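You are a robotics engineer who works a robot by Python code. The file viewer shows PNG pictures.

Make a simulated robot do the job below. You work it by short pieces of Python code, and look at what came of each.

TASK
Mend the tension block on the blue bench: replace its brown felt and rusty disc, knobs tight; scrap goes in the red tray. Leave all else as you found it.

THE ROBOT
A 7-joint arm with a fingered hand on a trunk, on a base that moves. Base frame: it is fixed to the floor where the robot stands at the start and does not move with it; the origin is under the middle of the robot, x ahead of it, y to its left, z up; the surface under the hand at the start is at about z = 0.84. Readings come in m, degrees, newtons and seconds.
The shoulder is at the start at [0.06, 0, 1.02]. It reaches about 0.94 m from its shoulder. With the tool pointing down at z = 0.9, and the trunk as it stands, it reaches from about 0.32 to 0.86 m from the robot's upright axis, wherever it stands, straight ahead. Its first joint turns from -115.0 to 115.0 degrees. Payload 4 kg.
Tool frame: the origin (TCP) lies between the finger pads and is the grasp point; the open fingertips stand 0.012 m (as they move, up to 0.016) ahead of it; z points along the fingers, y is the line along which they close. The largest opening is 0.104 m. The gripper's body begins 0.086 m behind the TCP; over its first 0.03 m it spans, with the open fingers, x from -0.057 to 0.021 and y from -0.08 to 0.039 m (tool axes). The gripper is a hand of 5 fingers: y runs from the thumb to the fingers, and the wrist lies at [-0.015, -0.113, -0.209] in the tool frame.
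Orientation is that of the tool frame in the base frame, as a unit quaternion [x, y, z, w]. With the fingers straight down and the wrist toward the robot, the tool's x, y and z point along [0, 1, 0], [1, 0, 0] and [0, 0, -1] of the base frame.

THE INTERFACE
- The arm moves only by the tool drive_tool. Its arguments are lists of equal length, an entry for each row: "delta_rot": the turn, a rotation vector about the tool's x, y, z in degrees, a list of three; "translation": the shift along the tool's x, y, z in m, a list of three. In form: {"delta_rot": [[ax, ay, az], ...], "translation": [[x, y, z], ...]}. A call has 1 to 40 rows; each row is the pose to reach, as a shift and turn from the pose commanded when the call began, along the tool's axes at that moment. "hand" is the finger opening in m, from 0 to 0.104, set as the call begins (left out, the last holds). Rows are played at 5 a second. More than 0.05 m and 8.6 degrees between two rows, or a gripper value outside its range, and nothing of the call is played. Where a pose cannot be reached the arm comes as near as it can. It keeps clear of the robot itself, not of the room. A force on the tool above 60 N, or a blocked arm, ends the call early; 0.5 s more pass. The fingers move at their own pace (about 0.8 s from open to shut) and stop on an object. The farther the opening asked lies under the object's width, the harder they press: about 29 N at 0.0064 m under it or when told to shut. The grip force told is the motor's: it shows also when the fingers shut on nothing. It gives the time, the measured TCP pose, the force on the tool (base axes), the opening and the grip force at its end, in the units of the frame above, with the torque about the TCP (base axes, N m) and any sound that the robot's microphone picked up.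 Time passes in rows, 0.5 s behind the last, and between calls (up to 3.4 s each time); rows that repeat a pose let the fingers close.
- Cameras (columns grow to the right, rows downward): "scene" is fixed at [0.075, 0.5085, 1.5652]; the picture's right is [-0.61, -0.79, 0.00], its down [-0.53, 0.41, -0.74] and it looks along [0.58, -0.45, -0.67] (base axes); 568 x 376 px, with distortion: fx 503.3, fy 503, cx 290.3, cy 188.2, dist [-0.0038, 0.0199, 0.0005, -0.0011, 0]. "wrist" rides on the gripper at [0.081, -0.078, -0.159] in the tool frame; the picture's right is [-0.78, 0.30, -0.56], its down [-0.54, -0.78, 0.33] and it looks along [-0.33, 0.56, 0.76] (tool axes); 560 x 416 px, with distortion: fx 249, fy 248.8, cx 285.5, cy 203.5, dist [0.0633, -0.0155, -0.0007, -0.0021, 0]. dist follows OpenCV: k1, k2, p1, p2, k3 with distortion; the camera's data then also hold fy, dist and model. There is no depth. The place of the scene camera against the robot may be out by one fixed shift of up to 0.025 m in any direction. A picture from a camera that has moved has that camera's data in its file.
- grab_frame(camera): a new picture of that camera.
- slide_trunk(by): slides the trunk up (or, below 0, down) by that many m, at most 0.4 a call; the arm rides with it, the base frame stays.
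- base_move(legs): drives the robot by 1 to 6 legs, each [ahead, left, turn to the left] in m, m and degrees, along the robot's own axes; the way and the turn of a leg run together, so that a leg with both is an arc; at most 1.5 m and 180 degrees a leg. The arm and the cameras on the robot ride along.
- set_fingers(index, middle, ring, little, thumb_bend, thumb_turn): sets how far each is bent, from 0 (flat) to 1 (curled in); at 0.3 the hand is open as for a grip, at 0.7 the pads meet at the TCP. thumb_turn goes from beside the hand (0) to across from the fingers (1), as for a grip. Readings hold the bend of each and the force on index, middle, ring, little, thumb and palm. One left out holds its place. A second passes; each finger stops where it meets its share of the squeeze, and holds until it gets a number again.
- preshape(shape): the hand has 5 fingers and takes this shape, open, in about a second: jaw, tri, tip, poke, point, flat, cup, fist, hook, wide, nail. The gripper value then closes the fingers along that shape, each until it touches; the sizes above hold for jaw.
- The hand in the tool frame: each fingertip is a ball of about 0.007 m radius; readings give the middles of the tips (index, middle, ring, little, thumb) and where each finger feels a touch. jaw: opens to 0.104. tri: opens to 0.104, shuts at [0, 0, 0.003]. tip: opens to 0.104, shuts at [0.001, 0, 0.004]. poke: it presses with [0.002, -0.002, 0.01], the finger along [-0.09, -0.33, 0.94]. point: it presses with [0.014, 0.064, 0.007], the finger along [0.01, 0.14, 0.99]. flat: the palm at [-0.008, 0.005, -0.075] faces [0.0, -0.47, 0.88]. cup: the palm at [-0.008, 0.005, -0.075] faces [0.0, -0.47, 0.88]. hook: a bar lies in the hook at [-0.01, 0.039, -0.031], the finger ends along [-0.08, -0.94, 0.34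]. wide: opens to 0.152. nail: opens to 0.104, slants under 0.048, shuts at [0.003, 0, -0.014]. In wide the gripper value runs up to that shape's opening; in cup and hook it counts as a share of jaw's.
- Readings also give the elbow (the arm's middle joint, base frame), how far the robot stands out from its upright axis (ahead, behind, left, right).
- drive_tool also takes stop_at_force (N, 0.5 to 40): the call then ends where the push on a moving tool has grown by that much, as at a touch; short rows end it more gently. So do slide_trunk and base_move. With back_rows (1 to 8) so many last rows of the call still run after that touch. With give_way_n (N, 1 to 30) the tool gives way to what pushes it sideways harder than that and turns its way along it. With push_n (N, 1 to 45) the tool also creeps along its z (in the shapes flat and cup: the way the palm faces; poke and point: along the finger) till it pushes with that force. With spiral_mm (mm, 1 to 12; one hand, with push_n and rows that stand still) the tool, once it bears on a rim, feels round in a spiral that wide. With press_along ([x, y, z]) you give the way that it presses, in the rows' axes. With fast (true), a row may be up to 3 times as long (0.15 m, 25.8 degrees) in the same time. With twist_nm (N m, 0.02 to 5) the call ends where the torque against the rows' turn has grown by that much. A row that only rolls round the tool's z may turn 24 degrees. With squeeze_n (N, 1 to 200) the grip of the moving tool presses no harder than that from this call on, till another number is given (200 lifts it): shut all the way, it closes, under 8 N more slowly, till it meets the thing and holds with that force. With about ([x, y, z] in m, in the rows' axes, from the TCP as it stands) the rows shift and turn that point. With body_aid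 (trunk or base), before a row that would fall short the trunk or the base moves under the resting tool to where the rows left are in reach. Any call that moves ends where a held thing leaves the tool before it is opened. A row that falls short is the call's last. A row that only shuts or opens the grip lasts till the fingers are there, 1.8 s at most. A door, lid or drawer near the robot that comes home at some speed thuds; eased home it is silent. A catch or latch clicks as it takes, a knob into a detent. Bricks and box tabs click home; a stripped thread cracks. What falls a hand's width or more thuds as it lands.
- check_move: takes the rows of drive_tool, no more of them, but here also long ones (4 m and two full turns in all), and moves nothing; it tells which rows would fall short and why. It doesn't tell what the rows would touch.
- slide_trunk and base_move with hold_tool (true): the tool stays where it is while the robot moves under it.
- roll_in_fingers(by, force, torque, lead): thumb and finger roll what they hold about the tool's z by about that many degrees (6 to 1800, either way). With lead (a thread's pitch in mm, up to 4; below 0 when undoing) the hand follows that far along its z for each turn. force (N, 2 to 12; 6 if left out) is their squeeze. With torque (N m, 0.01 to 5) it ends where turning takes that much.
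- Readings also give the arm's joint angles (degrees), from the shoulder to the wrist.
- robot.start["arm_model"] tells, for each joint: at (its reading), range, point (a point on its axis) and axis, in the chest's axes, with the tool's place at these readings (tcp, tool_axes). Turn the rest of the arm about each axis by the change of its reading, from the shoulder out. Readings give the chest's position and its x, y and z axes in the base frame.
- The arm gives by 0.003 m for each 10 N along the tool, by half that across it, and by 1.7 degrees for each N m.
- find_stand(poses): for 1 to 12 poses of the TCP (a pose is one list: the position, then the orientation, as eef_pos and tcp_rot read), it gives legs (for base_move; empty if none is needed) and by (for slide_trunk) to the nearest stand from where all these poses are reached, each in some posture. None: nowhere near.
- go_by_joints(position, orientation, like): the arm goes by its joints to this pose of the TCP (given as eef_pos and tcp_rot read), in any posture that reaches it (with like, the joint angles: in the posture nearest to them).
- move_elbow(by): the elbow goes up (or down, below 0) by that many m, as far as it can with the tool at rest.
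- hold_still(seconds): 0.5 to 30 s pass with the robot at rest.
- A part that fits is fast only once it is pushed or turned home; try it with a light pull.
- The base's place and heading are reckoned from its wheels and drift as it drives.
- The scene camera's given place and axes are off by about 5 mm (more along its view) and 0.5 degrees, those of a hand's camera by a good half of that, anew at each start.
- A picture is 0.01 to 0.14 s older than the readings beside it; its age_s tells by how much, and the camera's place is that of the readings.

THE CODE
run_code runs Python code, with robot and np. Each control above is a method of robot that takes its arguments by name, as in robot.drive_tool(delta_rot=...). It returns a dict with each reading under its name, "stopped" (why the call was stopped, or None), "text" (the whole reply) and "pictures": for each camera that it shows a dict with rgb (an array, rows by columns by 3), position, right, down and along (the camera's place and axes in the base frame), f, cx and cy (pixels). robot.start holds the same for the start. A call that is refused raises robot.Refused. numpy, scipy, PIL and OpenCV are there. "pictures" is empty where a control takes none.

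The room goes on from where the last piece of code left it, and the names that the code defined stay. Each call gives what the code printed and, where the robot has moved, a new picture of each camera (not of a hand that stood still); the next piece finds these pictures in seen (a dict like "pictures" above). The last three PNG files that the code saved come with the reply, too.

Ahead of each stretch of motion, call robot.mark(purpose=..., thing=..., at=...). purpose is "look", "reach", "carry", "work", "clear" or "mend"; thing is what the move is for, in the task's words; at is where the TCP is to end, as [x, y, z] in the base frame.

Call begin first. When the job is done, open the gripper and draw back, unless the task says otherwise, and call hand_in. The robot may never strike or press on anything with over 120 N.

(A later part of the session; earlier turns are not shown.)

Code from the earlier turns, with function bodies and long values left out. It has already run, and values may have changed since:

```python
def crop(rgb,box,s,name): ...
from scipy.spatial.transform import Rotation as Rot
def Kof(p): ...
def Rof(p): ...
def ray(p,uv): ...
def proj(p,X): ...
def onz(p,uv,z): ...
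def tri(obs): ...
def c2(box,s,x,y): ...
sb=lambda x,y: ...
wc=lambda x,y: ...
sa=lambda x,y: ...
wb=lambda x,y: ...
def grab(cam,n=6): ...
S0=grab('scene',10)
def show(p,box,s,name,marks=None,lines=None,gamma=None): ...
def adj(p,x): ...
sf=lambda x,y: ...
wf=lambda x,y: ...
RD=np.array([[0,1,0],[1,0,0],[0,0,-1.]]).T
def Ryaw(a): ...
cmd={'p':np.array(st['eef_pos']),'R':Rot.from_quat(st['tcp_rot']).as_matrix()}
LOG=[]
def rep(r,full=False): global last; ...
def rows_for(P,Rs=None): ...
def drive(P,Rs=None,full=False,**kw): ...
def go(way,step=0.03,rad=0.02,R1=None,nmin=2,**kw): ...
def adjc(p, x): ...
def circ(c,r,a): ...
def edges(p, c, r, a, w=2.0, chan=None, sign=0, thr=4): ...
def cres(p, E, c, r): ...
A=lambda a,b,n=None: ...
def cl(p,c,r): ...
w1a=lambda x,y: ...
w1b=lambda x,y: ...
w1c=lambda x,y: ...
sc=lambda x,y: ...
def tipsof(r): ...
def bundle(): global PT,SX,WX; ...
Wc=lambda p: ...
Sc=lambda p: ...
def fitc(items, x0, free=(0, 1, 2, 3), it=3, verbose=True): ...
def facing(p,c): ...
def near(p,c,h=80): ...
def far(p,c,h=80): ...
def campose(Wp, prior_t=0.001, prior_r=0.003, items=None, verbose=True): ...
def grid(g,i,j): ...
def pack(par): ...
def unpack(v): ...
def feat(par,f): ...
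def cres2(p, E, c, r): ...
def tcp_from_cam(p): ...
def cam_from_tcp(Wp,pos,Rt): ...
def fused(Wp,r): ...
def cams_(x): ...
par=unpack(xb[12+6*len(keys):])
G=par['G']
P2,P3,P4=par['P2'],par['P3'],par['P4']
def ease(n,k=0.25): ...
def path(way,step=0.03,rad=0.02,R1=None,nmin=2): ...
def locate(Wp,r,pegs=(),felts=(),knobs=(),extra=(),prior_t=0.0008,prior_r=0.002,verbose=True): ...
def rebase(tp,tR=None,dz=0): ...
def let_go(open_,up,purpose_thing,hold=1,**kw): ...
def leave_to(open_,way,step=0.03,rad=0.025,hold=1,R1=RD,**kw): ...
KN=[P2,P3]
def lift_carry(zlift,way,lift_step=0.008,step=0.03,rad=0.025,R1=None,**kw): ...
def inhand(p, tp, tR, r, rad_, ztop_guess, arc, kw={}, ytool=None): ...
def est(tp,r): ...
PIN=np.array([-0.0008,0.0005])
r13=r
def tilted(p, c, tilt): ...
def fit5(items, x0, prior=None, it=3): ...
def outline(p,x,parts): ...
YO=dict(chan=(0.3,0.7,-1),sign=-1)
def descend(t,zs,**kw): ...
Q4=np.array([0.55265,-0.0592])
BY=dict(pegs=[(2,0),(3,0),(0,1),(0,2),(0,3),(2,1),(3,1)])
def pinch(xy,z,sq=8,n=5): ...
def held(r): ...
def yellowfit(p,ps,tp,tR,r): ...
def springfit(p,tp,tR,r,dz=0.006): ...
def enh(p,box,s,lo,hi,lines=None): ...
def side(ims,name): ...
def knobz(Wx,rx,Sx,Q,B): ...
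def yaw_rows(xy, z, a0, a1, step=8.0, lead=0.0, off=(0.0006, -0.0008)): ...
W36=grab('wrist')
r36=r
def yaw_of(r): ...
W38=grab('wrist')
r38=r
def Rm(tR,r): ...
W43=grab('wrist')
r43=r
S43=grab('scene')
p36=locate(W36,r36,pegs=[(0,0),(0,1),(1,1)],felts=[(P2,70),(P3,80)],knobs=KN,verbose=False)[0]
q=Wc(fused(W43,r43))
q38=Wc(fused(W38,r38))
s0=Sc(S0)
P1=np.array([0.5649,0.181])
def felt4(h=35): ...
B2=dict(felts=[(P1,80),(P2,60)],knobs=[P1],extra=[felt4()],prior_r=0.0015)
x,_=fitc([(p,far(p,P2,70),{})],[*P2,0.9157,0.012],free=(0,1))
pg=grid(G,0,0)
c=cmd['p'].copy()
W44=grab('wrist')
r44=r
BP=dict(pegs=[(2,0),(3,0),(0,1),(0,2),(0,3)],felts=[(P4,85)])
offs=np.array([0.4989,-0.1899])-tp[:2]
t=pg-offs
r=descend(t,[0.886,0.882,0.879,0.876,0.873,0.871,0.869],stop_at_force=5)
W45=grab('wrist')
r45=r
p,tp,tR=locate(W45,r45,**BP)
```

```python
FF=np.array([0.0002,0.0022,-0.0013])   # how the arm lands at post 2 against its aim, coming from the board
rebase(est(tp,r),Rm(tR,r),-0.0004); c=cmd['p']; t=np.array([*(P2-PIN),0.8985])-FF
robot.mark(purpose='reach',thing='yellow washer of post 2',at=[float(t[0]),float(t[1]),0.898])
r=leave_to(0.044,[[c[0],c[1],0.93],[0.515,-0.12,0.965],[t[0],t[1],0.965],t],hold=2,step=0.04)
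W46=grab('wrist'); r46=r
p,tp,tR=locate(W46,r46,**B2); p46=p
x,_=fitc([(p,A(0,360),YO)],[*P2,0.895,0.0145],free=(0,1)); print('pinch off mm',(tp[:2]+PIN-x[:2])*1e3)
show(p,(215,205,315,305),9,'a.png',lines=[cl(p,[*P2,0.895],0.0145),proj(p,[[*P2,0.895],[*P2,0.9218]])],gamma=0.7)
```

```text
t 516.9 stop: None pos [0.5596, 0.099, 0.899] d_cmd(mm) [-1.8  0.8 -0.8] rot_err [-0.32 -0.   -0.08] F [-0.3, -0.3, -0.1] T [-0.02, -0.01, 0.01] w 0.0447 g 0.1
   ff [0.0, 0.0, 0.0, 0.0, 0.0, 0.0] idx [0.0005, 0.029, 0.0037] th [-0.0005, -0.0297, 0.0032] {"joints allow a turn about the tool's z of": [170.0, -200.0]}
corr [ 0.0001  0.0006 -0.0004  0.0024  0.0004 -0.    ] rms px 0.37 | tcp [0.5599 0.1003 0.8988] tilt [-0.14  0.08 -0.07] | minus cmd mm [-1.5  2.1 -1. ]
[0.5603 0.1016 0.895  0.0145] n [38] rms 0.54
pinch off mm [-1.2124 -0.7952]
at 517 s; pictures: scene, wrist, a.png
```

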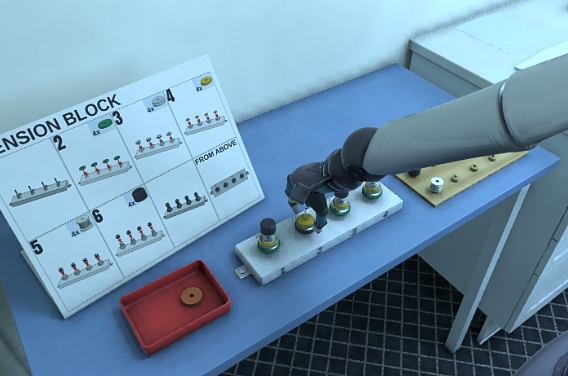

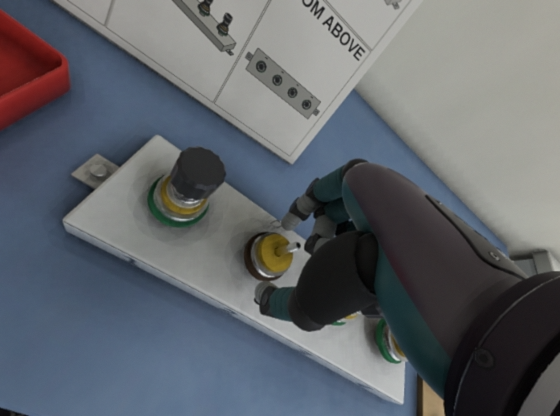

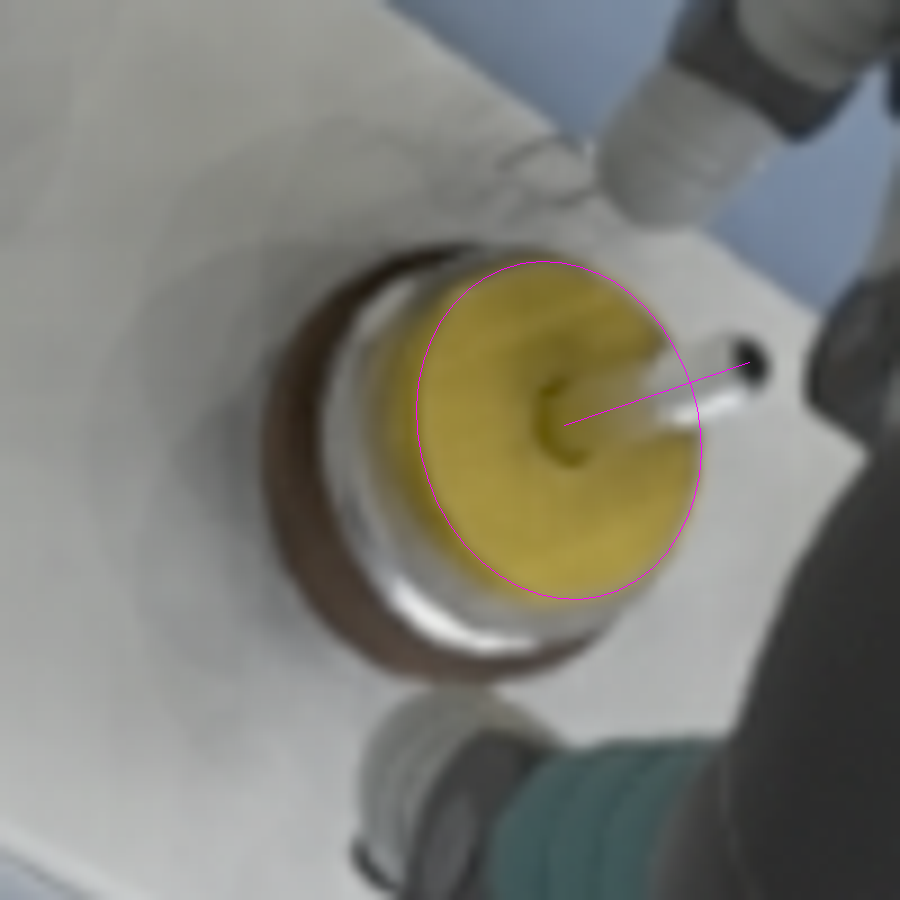

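```python
rebase(est(tp,r),Rm(tR,r))
r=pinch(P2-PIN+[0,0.0002],0.8980,sq=8)
assert held(r)
pg=grid(G,1,1); t=pg-[-0.0012,0.0007]+[0.0,0.003]
robot.mark(purpose='carry',thing='yellow washer of post 2',at=[float(t[0]),float(t[1]),0.862])
c=cmd['p'].copy()
r=lift_carry(0.934,[[c[0],c[1],0.968],[c[0],-0.10,0.965],[*t,0.925],[*t,0.881]],R1=RD,step=0.04,rad=0.03)
W47=grab('wrist'); r47=r; S47=grab('scene'); ps=Sc(S47)
p,tp,tR=locate(W47,r47,**BY)
inhand(p,tp,tR,r,0.0033,tp[2]-0.0015,A(0,360),dict(w=2.0,chan=(0.3,0.7,-1),sign=1)); print(pg)
x=yellowfit(p,ps,tp,tR,r)
show(p,(215,205,315,305),9,'a.png',lines=[cl(p,[*pg,par['zc']],par['rc'])]+outline(p,x,[(0,0.0145,A(0,360)),(0,0.0033,A(0,360))]),gamma=0.7)
```

```text
t 518.4 stop: None pos [0.562, 0.0994, 0.8994] d_cmd(mm) [ 0.4 -1.2  1.4] rot_err [0.41 0.24 0.  ] F [0.3, 1.3, 1.5] T [-0.03, -0.01, 0.0] w 0.0226 g 8.1
   ff [6.7, 0.1, 0.0, 0.0, 6.1, 0.0] idx [0.0, 0.0175, 0.0038] th [-0.0001, -0.0202, 0.0035] {'mean force': [0.35, -0.02, 0.51], 'touch': [[0.0002, 0.0129, 0.0051], None, None, None, [-0.0002, -0.0155, 0.005]], "joints allow a turn about the tool's z of": [170.0, -200.0]}
t 520.4 stop: stopped in row 8: the held thing left the tool; the commanded pose is now the measured one pos [0.5632, 0.0996, 0.9334] d_cmd(mm) [  7.4 348.2  52.4] rot_err [0.41 0.24 0.  ] F [0.4, 0.0, 0.4] T [-0.01, -0.01, -0.01] w 0.0031 g 0.0
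   ff [0.0, 0.0, 0.1, 0.1, 0.1, 0.1] idx [0.0006, 0.0094, 0.0042] th [0.0002, -0.0089, 0.0031] {"joints allow a turn about the tool's z of": [170.0, -190.0], 'stopped in row 8': 'the held thing left the tool; the commanded pose is now the measured one'}
time_s: 520.4
eef_pos: [0.5632, 0.0996, 0.9334]
tcp_rot: [0.707, 0.707, 0.001, -0.004]
contact_force: [0.4, 0.0, 0.4]
torque: [-0.01, -0.01, -0.01]
width: 0.0031
grasp_force: 0.0
shape: tip
bend: [0.67, 0.93, 0.95, 0.96, 0.68, 1.0]
finger forces: [0.0, 0.0, 0.1, 0.1, 0.1, 0.1]
fingertips: [[0.0006, 0.0094, 0.0042], [-0.0078, -0.0042, -0.0476], [-0.0249, -0.0082, -0.0559], [-0.0363, -0.0084, -0.0624], [0.0002, -0.0089, 0.0031]]
joint angles: [-20.9, 19.1, -10.7, 106.9, -10.8, 18.3, 21.3]
elbow: [0.1673, 0.0391, 1.3479]
joints allow a turn about the tool's z of: [170.0, -190.0]
trunk travel left (down, up): [-0.597, 0.393]
robot x, y, heading: [-0.0011, 0.0012, 0.1]
stands out: [0.605, 0.276, 0.276, 0.276]
chest position: [0.0019, 0.0002, 1.0167]
chest axes: [[1.0, 0.0, -0.0013], [0.0, 1.0, -0.001], [0.0013, 0.001, 1.0]]
stopped in row 8: the held thing left the tool; the commanded pose is now the measured one
corr [0. 0. 0. 0. 0. 0.] rms px 0.0 | tcp [0.5636 0.0995 0.9329] tilt [ 0.4   0.22 -0.01] | minus cmd mm [  7.8 348.1  51.9]
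Traceback (most recent call last):
  File "code68", line 11, in <module>
    inhand(p,tp,tR,r,0.0033,tp[2]-0.0015,A(0,360),dict(w=2.0,chan=(0.3,0.7,-1),sign=1)); print(pg)
    ~~~~~~^^^^^^^^^^^^^^^^^^^^^^^^^^^^^^^^^^^^^^^^^^^^^^^^^^^^^^^^^^^^^^^^^^^^^^^^^^^^^
  File "code25", line 9, in inhand
    T=r['touch']; mid=(np.array(T[0])+np.array(T[4]))/2; tips_=(np.array(r['fingertips'][0])+np.array(r['fingertips'][4]))/2
      ~^^^^^^^^^
KeyError: 'touch'
at 520 s; pictures: scene, wrist
```

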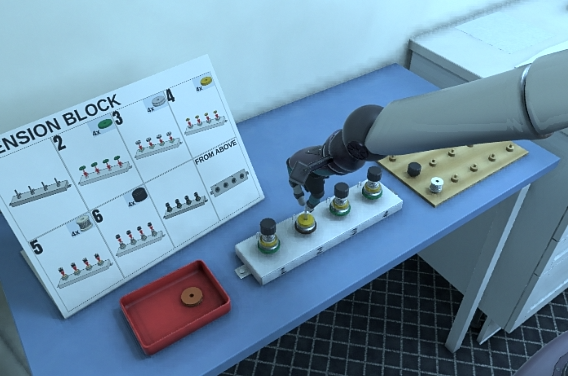

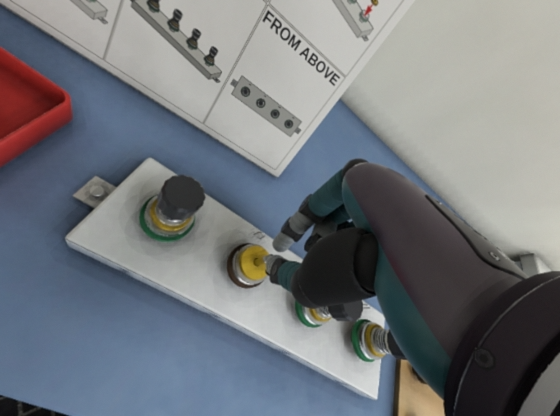

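```python
p,tp,tR=locate(W47,r47,**B2)
rebase(est(tp,r47),Rm(tR,r47)); t=P2-PIN
robot.mark(purpose='mend',thing='yellow washer of post 2',at=[float(t[0]),float(t[1]),0.897])
c=cmd['p'].copy()
P=[c,[*t,0.928],[*t,0.917],[*t,0.906],[*t,0.899],[*t,0.8968]]
r=drive(P,[RD]*len(P),hand=0.044)
W48=grab('wrist'); r48=r
p,tp,tR=locate(W48,r48,**B2)
x,_=fitc([(p,far(p,P2,70),YO)],[*P2,0.895,0.0145],free=(2,))
print('post top at',proj(p,[[*P2,0.9218]]))
show(p,(215,205,315,305),9,'a.png',lines=[cl(p,[*P2,0.895],0.0145),proj(p,[[*P2,0.895],[*P2,0.9218]])],gamma=0.7)
```

```text
corr [-0.0005  0.0003 -0.0003  0.0024  0.0017 -0.0013] rms px 0.43 | tcp [0.5627 0.1001 0.9323] tilt [ 0.54  0.32 -0.09] | minus cmd mm [  6.9 348.7  51.3]
t 522.2 stop: None pos [0.5618, 0.0998, 0.8966] d_cmd(mm) [ 0.2 -0.6 -0.2] rot_err [-0.08 -0.08 -0.16] F [0.1, -0.2, -0.3] T [-0.03, -0.02, -0.01] w 0.0431 g 0.1
   ff [0.0, 0.0, 0.1, 0.1, 0.0, 0.0] idx [-0.0006, 0.0295, 0.0043] th [0.0, -0.03, 0.0031] {"joints allow a turn about the tool's z of": [180.0, -200.0]}
corr [-0.0004  0.0003 -0.0006  0.0019  0.0009 -0.0005] rms px 0.39 | tcp [0.5617 0.1005 0.8961] tilt [ 0.07 -0.09 -0.15] | minus cmd mm [ 0.1  0.  -0.7]
[0.5608 0.1009 0.8948 0.0145] n [15] rms 0.13
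post top at [[299.512  246.2593]]
at 522 s; pictures: scene, wrist, a.png
```

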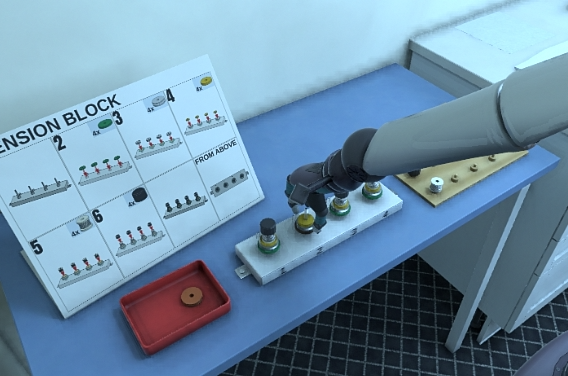

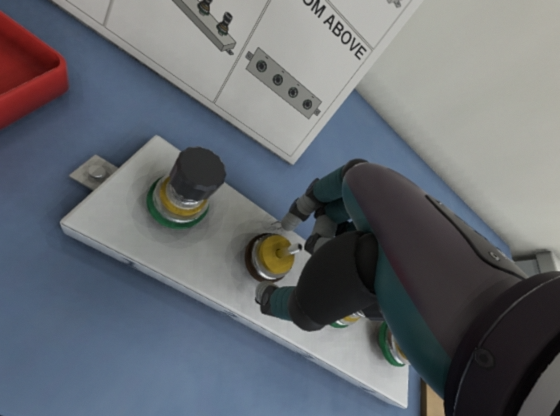

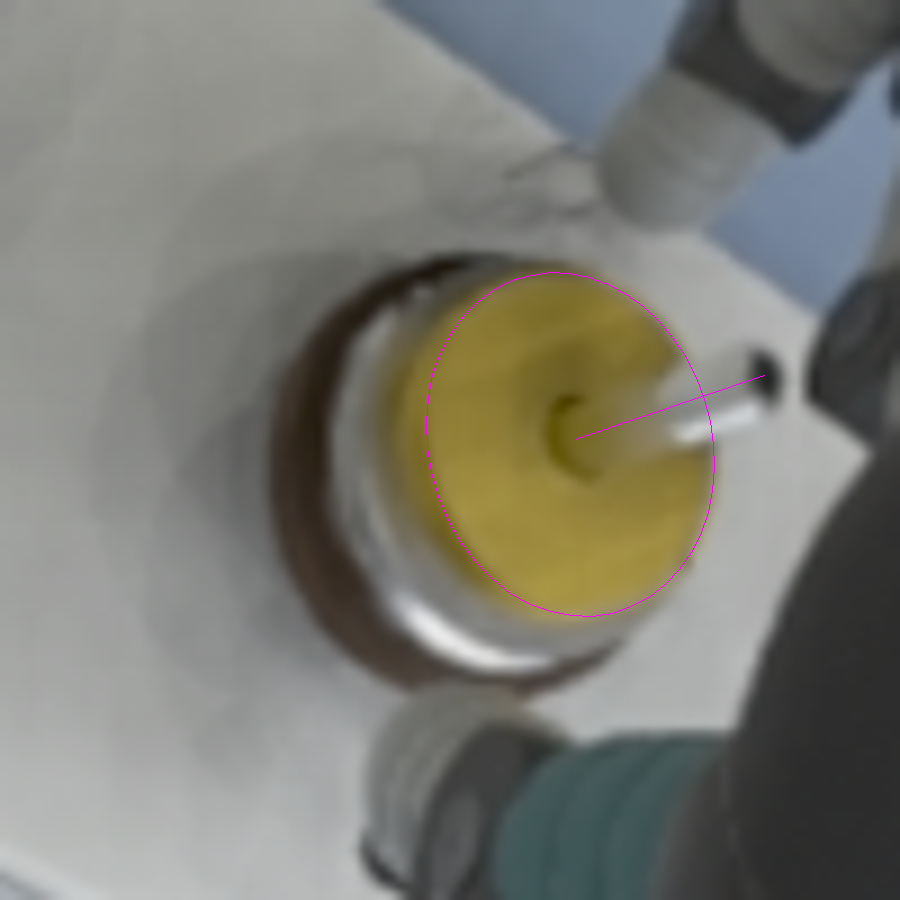

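```python
rebase(est(tp,r),Rm(tR,r))
r=pinch(P2-PIN,0.8972,sq=8,n=6)
W49=grab('wrist'); r49=r; S49=grab('scene'); ps=Sc(S49)
p,tp,tR=locate(W49,r49,**B2)
print([None if q is None else tp+tR@np.array(q) for q in r.get('touch',[])])
x,_=fitc([(p,far(p,P2,70),YO)],[*P2,0.8955,0.0145],free=(2,))
show(p,(225,205,315,295),11,'a.png',lines=[cl(p,[*P2,0.895],0.0145)],gamma=0.7)
show(ps,(280,185,340,245),15,'b.png',gamma=0.8)
```

```text
t 524.0 stop: None pos [0.5616, 0.0991, 0.8982] d_cmd(mm) [-0.  -1.3  1. ] rot_err [ 0.   -0.16 -0.16] F [-0.2, 1.1, 2.7] T [0.01, 0.0, -0.04] w 0.0237 g 8.0
   ff [7.3, 0.0, 0.0, 0.0, 7.2, 0.0] idx [0.0005, 0.0181, 0.0043] th [-0.0002, -0.0199, 0.0027] {'mean force': [0.04, 0.03, 0.84], 'touch': [[0.0006, 0.0143, 0.0054], None, None, None, [0.0001, -0.0147, 0.0046]], "joints allow a turn about the tool's z of": [180.0, -200.0]}
corr [0.0001 0.0003 0.0001 0.0009 0.0002 0.0006] rms px 0.38 | tcp [0.5616 0.1005 0.8975] tilt [ 0.1  -0.18 -0.03] | minus cmd mm [-0.1  0.1  0.3]
[array([0.5759, 0.1011, 0.8922]), None, None, None, array([0.5469, 0.1007, 0.8929])]
[0.5608 0.1009 0.8949 0.0145] n [9] rms 0.15
at 524 s; pictures: scene, wrist, a.png, b.png
```

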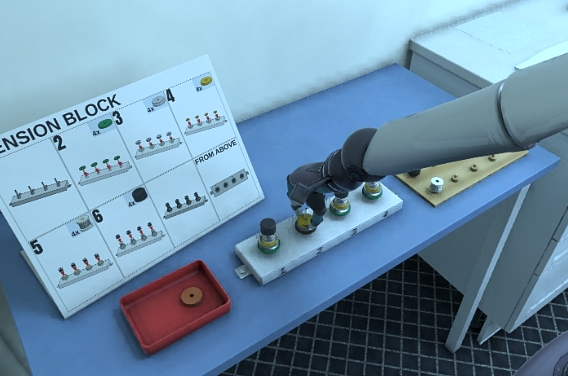

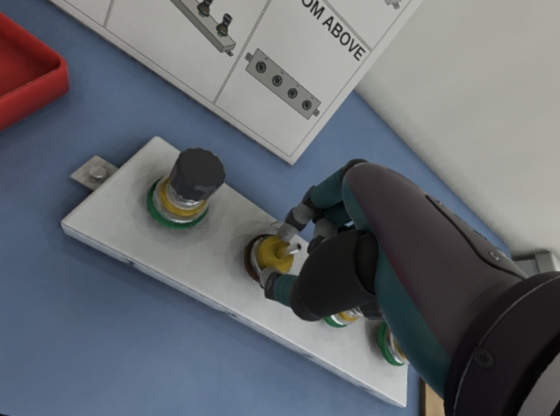

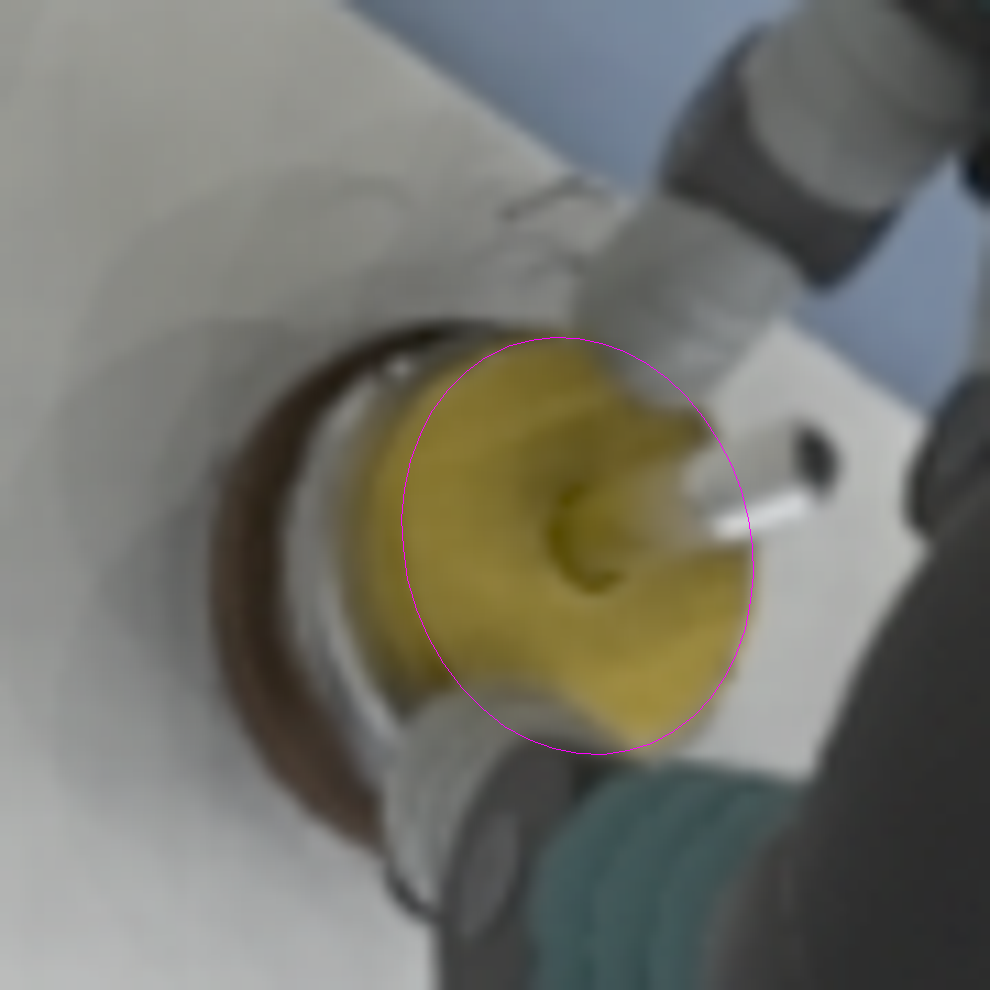

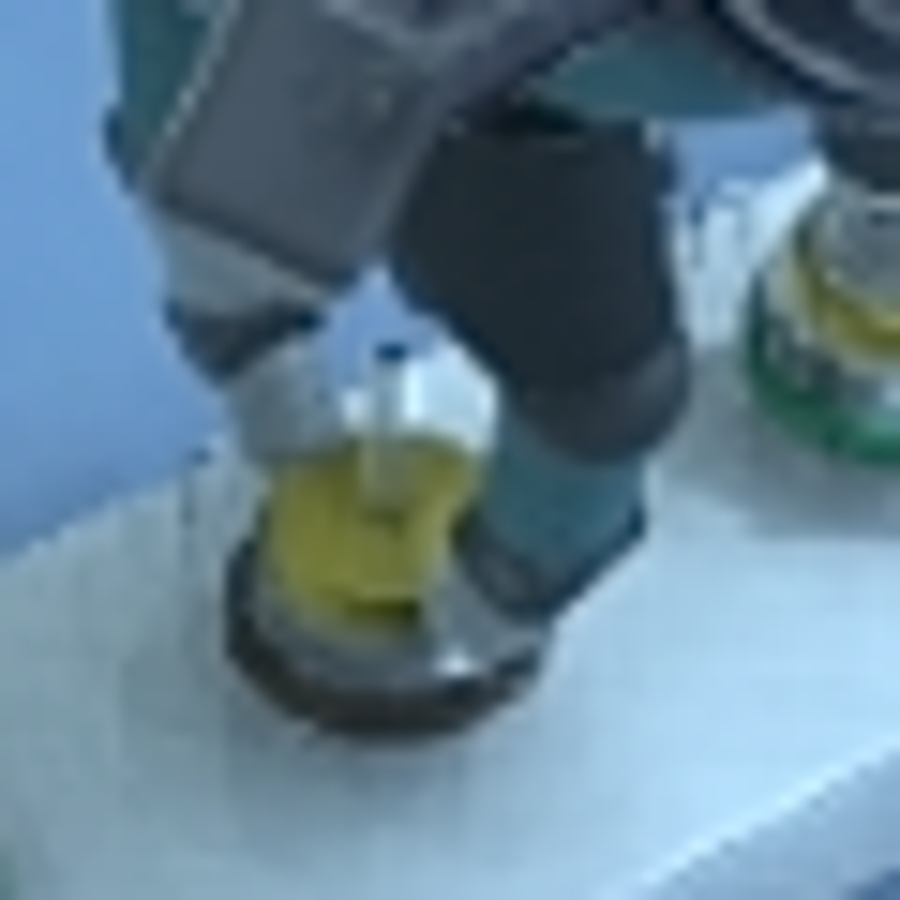

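```python
pg=grid(G,1,1); t=pg-[-0.0012,0.0007]+[0.0,0.003]
robot.mark(purpose='carry',thing='yellow washer of post 2',at=[float(t[0]),float(t[1]),0.862])
c=cmd['p'].copy()
r=drive([[c[0],c[1],z] for z in(0.899,0.902,0.906,0.911,0.916,0.921,0.926,0.931,0.936)],stop_at_force=6)
W50=grab('wrist'); r50=r; S50=grab('scene'); ps=Sc(S50)
p,tp,tR=locate(W50,r50,**B2)
if held(r): x=yellowfit(p,ps,tp,tR,r)
show(p,(215,205,315,305),9,'a.png',gamma=0.7)
show(ps,(280,175,340,245),13,'b.png',gamma=0.8)
```

```text
t 526.0 stop: stopped in row 8: the held thing left the tool; the commanded pose is now the measured one pos [0.5617, 0.0997, 0.9224] d_cmd(mm) [  0.1  -0.7 -13.6] rot_err [ 0.   -0.16  0.  ] F [-0.1, 0.3, -0.5] T [0.0, -0.01, -0.02] w 0.0154 g 5.6
   ff [0.3, 0.1, 0.0, 0.1, 0.7, 0.0] idx [0.0019, 0.009, 0.0016] th [0.0013, -0.0097, 0.0016] {'touch': [None, None, None, None, [-0.0001, -0.0034, 0.0022]], "joints allow a turn about the tool's z of": [170.0, -200.0], 'stopped in row 8': 'the held thing left the tool; the commanded pose is now the measured one'}
time_s: 526.0
eef_pos: [0.5617, 0.0997, 0.9224]
tcp_rot: [0.707, 0.707, 0.001, 0.001]
contact_force: [-0.1, 0.3, -0.5]
torque: [0.0, -0.01, -0.02]
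width: 0.0154
grasp_force: 5.6
shape: tip
bend: [0.7, 1.0, 1.0, 1.0, 0.65, 1.0]
finger forces: [0.3, 0.1, 0.0, 0.1, 0.7, 0.0]
fingertips: [[0.0019, 0.009, 0.0016], [-0.0086, -0.0035, -0.0585], [-0.0247, -0.0045, -0.0646], [-0.0371, -0.0058, -0.0694], [0.0013, -0.0097, 0.0016]]
touch: [-, -, -, -, [-0.0001, -0.0034, 0.0022]]
joint angles: [-22.4, 20.1, -12.1, 107.9, -11.9, 16.2, 22.9]
elbow: [0.1725, 0.047, 1.346]
joints allow a turn about the tool's z of: [170.0, -200.0]
trunk travel left (down, up): [-0.596, 0.394]
robot x, y, heading: [-0.0011, 0.0012, 0.1]
stands out: [0.605, 0.276, 0.276, 0.276]
chest position: [0.0017, 0.0002, 1.0168]
chest axes: [[1.0, 0.0001, -0.0011], [-0.0001, 1.0, -0.001], [0.0011, 0.001, 1.0]]
stopped in row 8: the held thing left the tool; the commanded pose is now the measured one
corr [-0.0001  0.0003  0.0004  0.0001  0.0003  0.0009] rms px 0.44 | tcp [0.5616 0.1008 0.9223] tilt [ 0.06 -0.14  0.02] | minus cmd mm [  0.    0.4 -13.7]
at 526 s; pictures: scene, wrist, a.png, b.png
```

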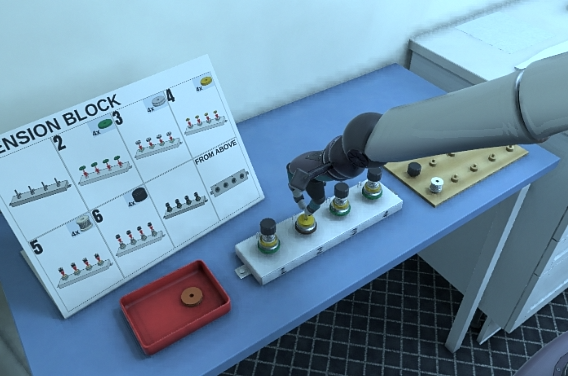

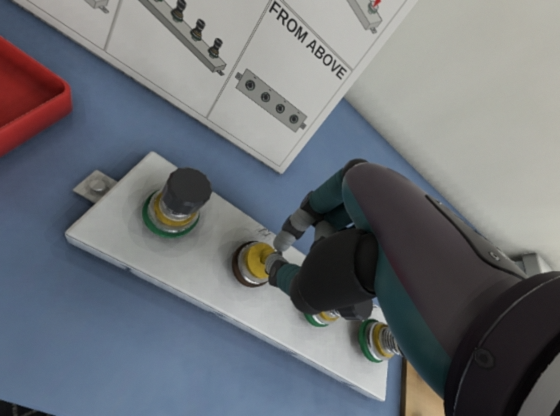

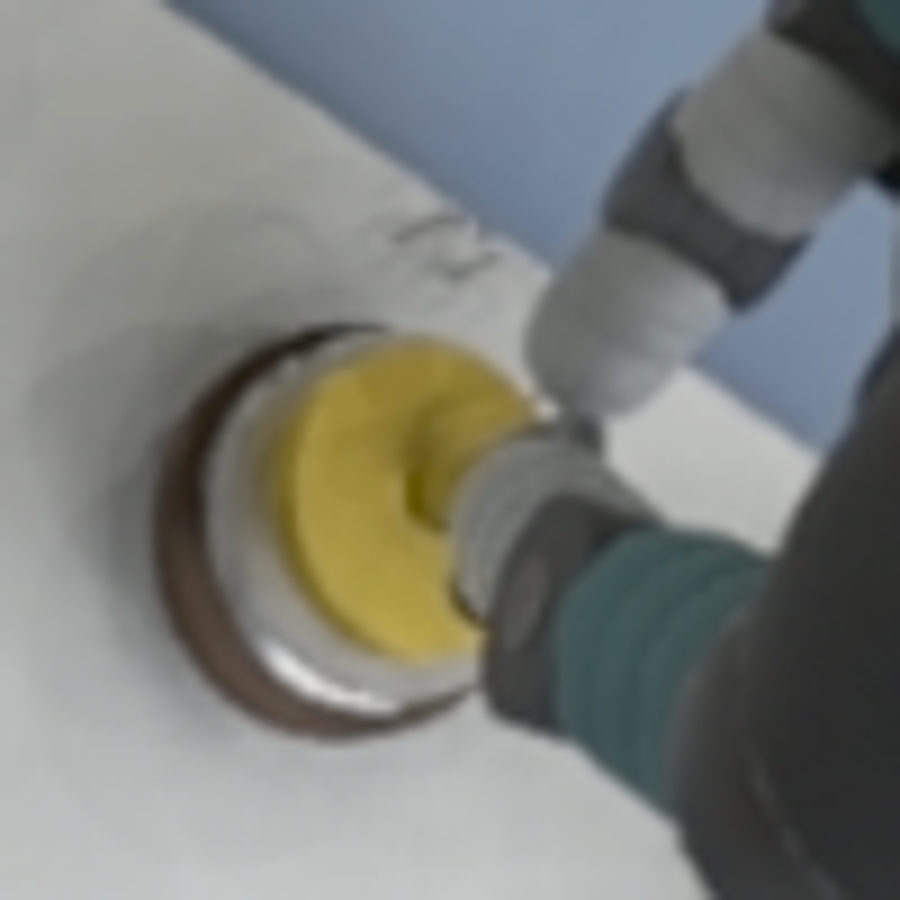

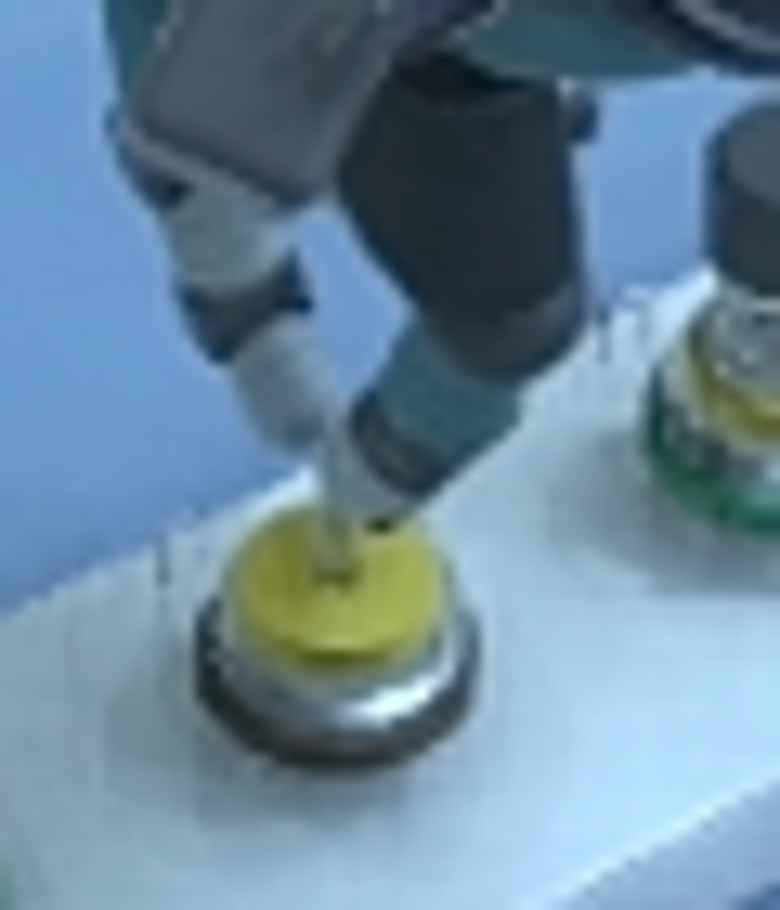

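```python
W50=grab('wrist',10); S50=grab('scene',10); ps=Sc(S50); p,tp,tR=locate(W50,r50,**B2)
x=fit5([(p,0,0.0145,A(-20,100),YO),(p,-0.005,0.0145,A(110,170),YO),(ps,0,0.0145,A(200,380),YO)],[*P2,0.897,0,0],prior=[0.0004,0.0004,0.005,0.2,0.2])
show(p,(225,230,295,295),14,'a.png',lines=[cl(p,[*P2,0.895],0.0145),cl(p,[*P2,0.890],0.0172)],gamma=0.7)
side([enh(Sc(q),(285,200,325,240),14,20,230,lines=[proj(ps,circ([*P2,0.895],0.0145,A(230,400)))]) for q in(grab('scene',4),)]+[enh(Sc(S47),(285,200,325,240),14,20,230,lines=[proj(ps,circ([*P2,0.895],0.0145,A(230,400)))])],'b.png')
print(r49['bend'],r13['bend'],r49['fingertips'],r13['fingertips'])
```

```text
corr [0.     0.0002 0.0002 0.0005 0.0003 0.0008] rms px 0.43 | tcp [0.5618 0.1008 0.9221] tilt [ 0.09 -0.14  0.02] | minus cmd mm [  0.2   0.4 -13.9]
centre [0.5613 0.1    0.8949] tilt deg [9.5 5. ] n [12, 8, 23] rms 0.38
[0.61, 0.98, 1.0, 1.0, 0.61, 1.0] [0.62, 0.96, 0.98, 0.99, 0.6, 1.0] [[0.0005, 0.0181, 0.0043], [-0.0082, -0.003, -0.0534], [-0.0247, -0.0072, -0.0622], [-0.0359, -0.008, -0.0668], [-0.0002, -0.0199, 0.0027]] [[0.0007, 0.0159, 0.0038], [-0.0081, -0.003, -0.0523], [-0.0251, -0.0074, -0.0598], [-0.036, -0.0068, -0.065], [0.0001, -0.0205, 0.0028]]
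at 526 s; pictures: a.png, t.png, b.png
```

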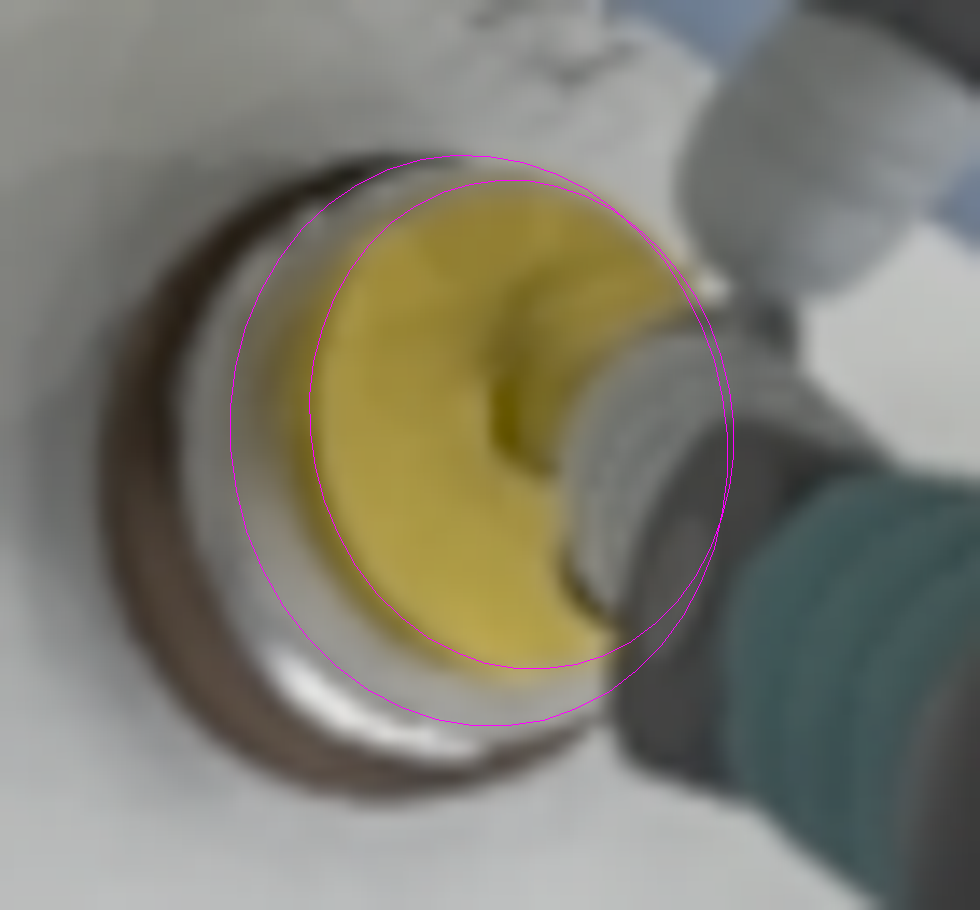

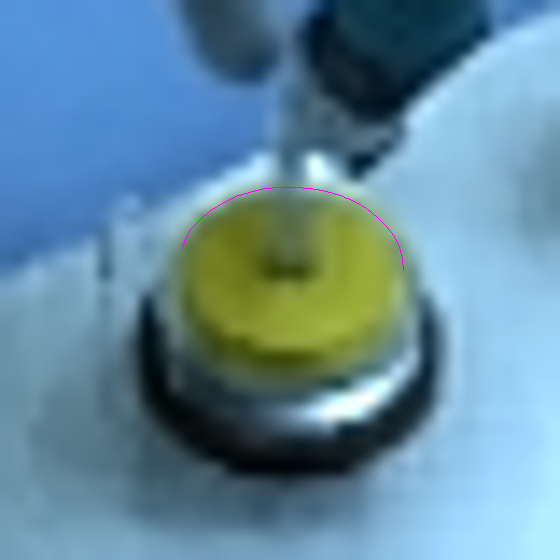

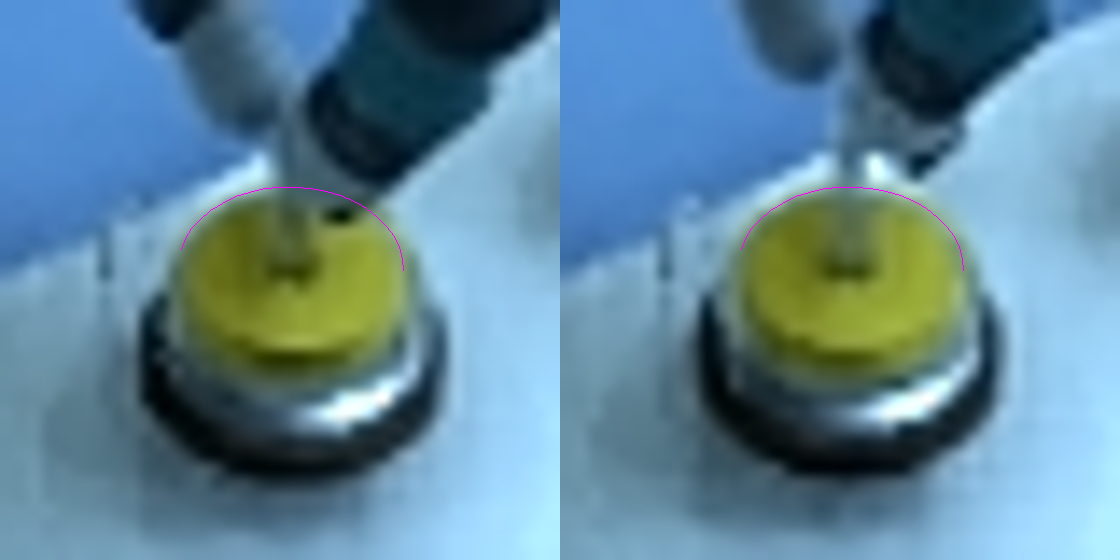

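```python
zs=np.array([[l['fingertips'][0][2],l['fingertips'][4][2]] for l in LOG if 0.015<l['width']<0.03]); print('tip z',zs.mean(0))
RL=Rot.from_euler('y',-1.6,degrees=True).as_matrix()@RD
rebase(est(tp,r50),Rm(tR,r50)); t=P2-PIN
robot.mark(purpose='mend',thing='yellow washer of post 2',at=[float(t[0]),float(t[1]),0.896])
c=cmd['p'].copy()
P=[c,c,[*t,0.917],[*t,0.908],[*t,0.900],[*t,0.8962]]
r=drive(P,[cmd['R'],RL,RL,RL,RL,RL],hand=0.044)
W51=grab('wrist'); r51=r
p,tp,tR=locate(W51,r51,**B2)
print('tips',tp+np.array(r['fingertips'])[[0,4]]@tR.T)
rebase(est(tp,r),Rm(tR,r))
r=drive([[*(P2-PIN),0.8960]]*6,[RL]*6,hand=0.0,squeeze_n=9)
W52=grab('wrist'); r52=r; S52=grab('scene'); ps=Sc(S52)
p,tp,tR=locate(W52,r52,**B2)
print('tips',tp+np.array(r['fingertips'])[[0,4]]@tR.T)
print([None if q is None else tp+tR@np.array(q) for q in r.get('touch',[])])
x,_=fitc([(p,far(p,P2,70),YO)],[*P2,0.8955,0.0145],free=(2,))
show(p,(225,205,315,295),11,'a.png',lines=[cl(p,[*P2,0.895],0.0145)],gamma=0.7)
show(ps,(280,185,340,245),15,'b.png',gamma=0.8)
```

```text
tip z [0.004  0.0029]
t 528.3 stop: None pos [0.5618, 0.0993, 0.8954] d_cmd(mm) [ 0.2 -1.1 -0.8] rot_err [ 0.25  0.22 -0.16] F [-0.2, -0.4, -0.4] T [-0.03, -0.01, -0.01] w 0.0449 g 0.1
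   ff [0.1, 0.1, 0.0, 0.0, 0.0, 0.1] idx [-0.0001, 0.0289, 0.004] th [0.0, -0.03, 0.0031] {"joints allow a turn about the tool's z of": [180.0, -210.0]}
corr [-0.0002  0.0002 -0.0011 -0.0006  0.      0.0012] rms px 0.44 | tcp [0.5619 0.0999 0.8943] tilt [ 0.19 -1.41 -0.07] | minus cmd mm [ 0.2 -0.5 -1.9]
tips [[0.5908 0.0998 0.891 ]
 [0.5319 0.1    0.8904]]
t 530.0 stop: None pos [0.5618, 0.0987, 0.8966] d_cmd(mm) [ 0.2 -1.7  0.6] rot_err [-0.08 -0.26 -0.16] F [-0.9, -0.1, 3.1] T [0.0, -0.02, -0.03] w 0.0279 g 6.4
   ff [3.9, 0.0, 0.0, 0.1, 4.0, 0.1] idx [0.0011, 0.0187, 0.0032] th [0.0006, -0.0192, 0.0029] {'mean force': [-0.4, -0.03, 1.07], 'touch': [[0.0012, 0.0155, 0.0067], None, None, None, [-0.0001, -0.0162, 0.0052]], "joints allow a turn about the tool's z of": [180.0, -210.0]}
corr [-0.      0.0012 -0.0005  0.0013  0.0005 -0.0009] rms px 0.41 | tcp [0.5615 0.1005 0.8959] tilt [-0.05 -1.79 -0.13] | minus cmd mm [-0.1  0.1 -0.1]
tips [[0.5803 0.1016 0.8933]
 [0.5424 0.1011 0.8924]]
[array([0.5772, 0.1017, 0.8897]), None, None, None, array([0.5455, 0.1004, 0.8902])]
[0.5608 0.1009 0.8956 0.0145] n [14] rms 0.49
at 530 s; pictures: scene, wrist, a.png, b.png
```

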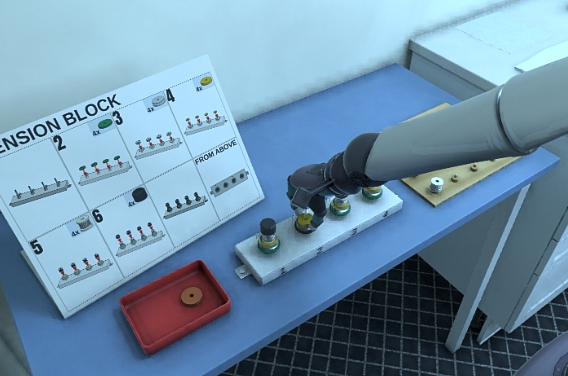

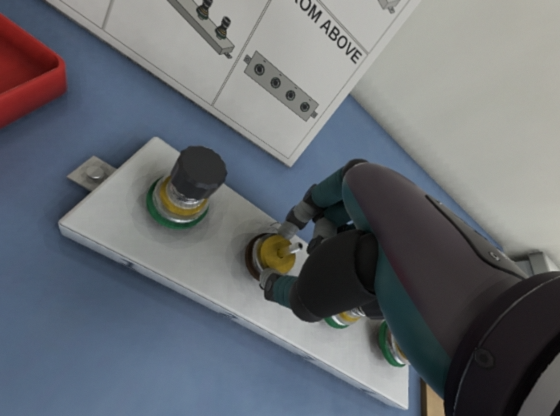

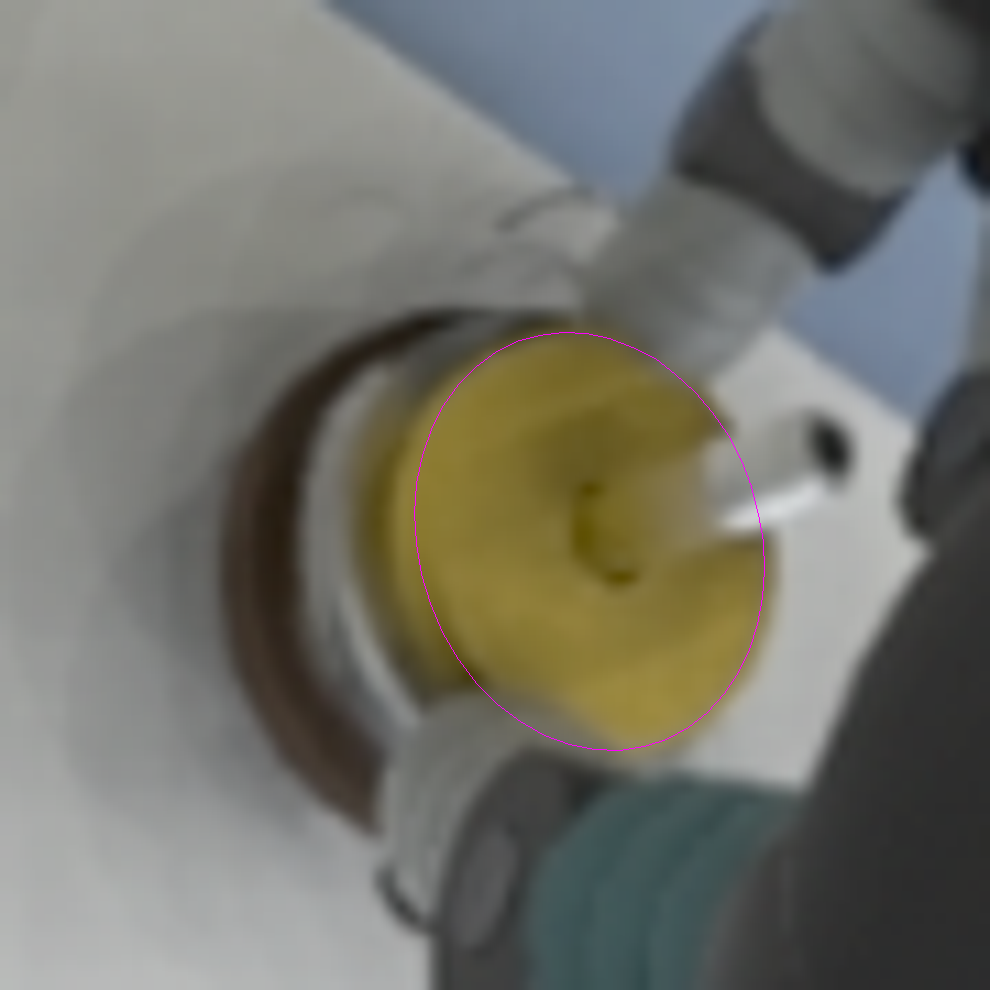

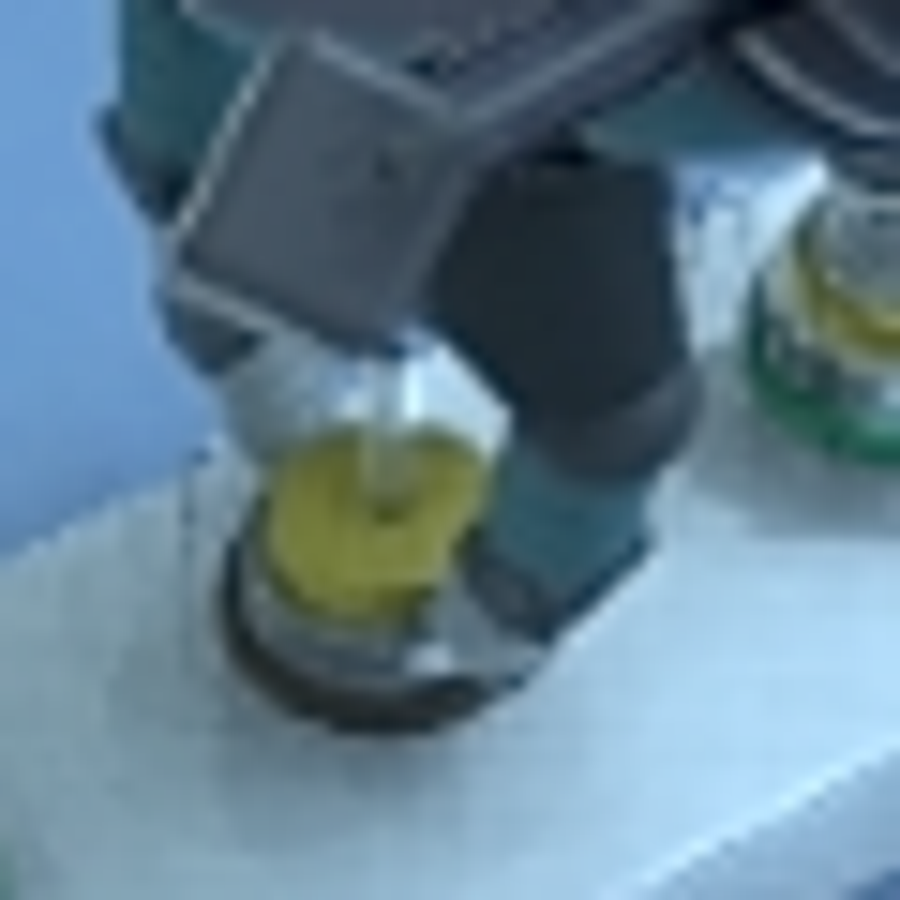

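```python
robot.mark(purpose='carry',thing='yellow washer of post 2',at=[0.556,-0.251,0.862])
c=cmd['p'].copy()
r=drive([[c[0],c[1],z] for z in(0.8972,0.8985,0.900,0.902,0.905,0.908)],stop_at_force=8)
W53=grab('wrist'); r53=r; S53=grab('scene'); ps=Sc(S53)
p,tp,tR=locate(W53,r53,**B2)
x,_=fitc([(p,far(p,P2,70),YO)],[*P2,tp[2]-0.001,0.0145],free=(2,))
show(p,(225,205,315,295),11,'a.png',lines=[proj(p,circ([*P2,0.890],0.0172,A(60,200)))],gamma=0.7)
show(ps,(280,185,340,245),15,'b.png',gamma=0.8)
```

```text
t 531.6 stop: None pos [0.5617, 0.1007, 0.9084] d_cmd(mm) [0.1 0.3 0.4] rot_err [-0.08 -0.26 -0.16] F [-1.3, -0.2, 1.0] T [0.0, -0.01, -0.01] w 0.0243 g 8.8
   ff [7.3, 0.0, 0.0, 0.1, 7.4, 0.1] idx [0.0013, 0.0177, 0.004] th [-0.0005, -0.0175, 0.0033] {'touch': [[0.002, 0.0135, 0.0037], None, None, None, [-0.0015, -0.014, 0.0021]], "joints allow a turn about the tool's z of": [180.0, -210.0]}
corr [-0.0003 -0.     -0.0007  0.001   0.0011 -0.0024] rms px 0.47 | tcp [0.5613 0.1009 0.907 ] tilt [-0.05 -1.79 -0.21] | minus cmd mm [-0.3  0.5 -1. ]
[0.5608 0.1009 0.9063 0.0145] n [14] rms 0.58
at 532 s; pictures: scene, wrist, a.png, b.png
```

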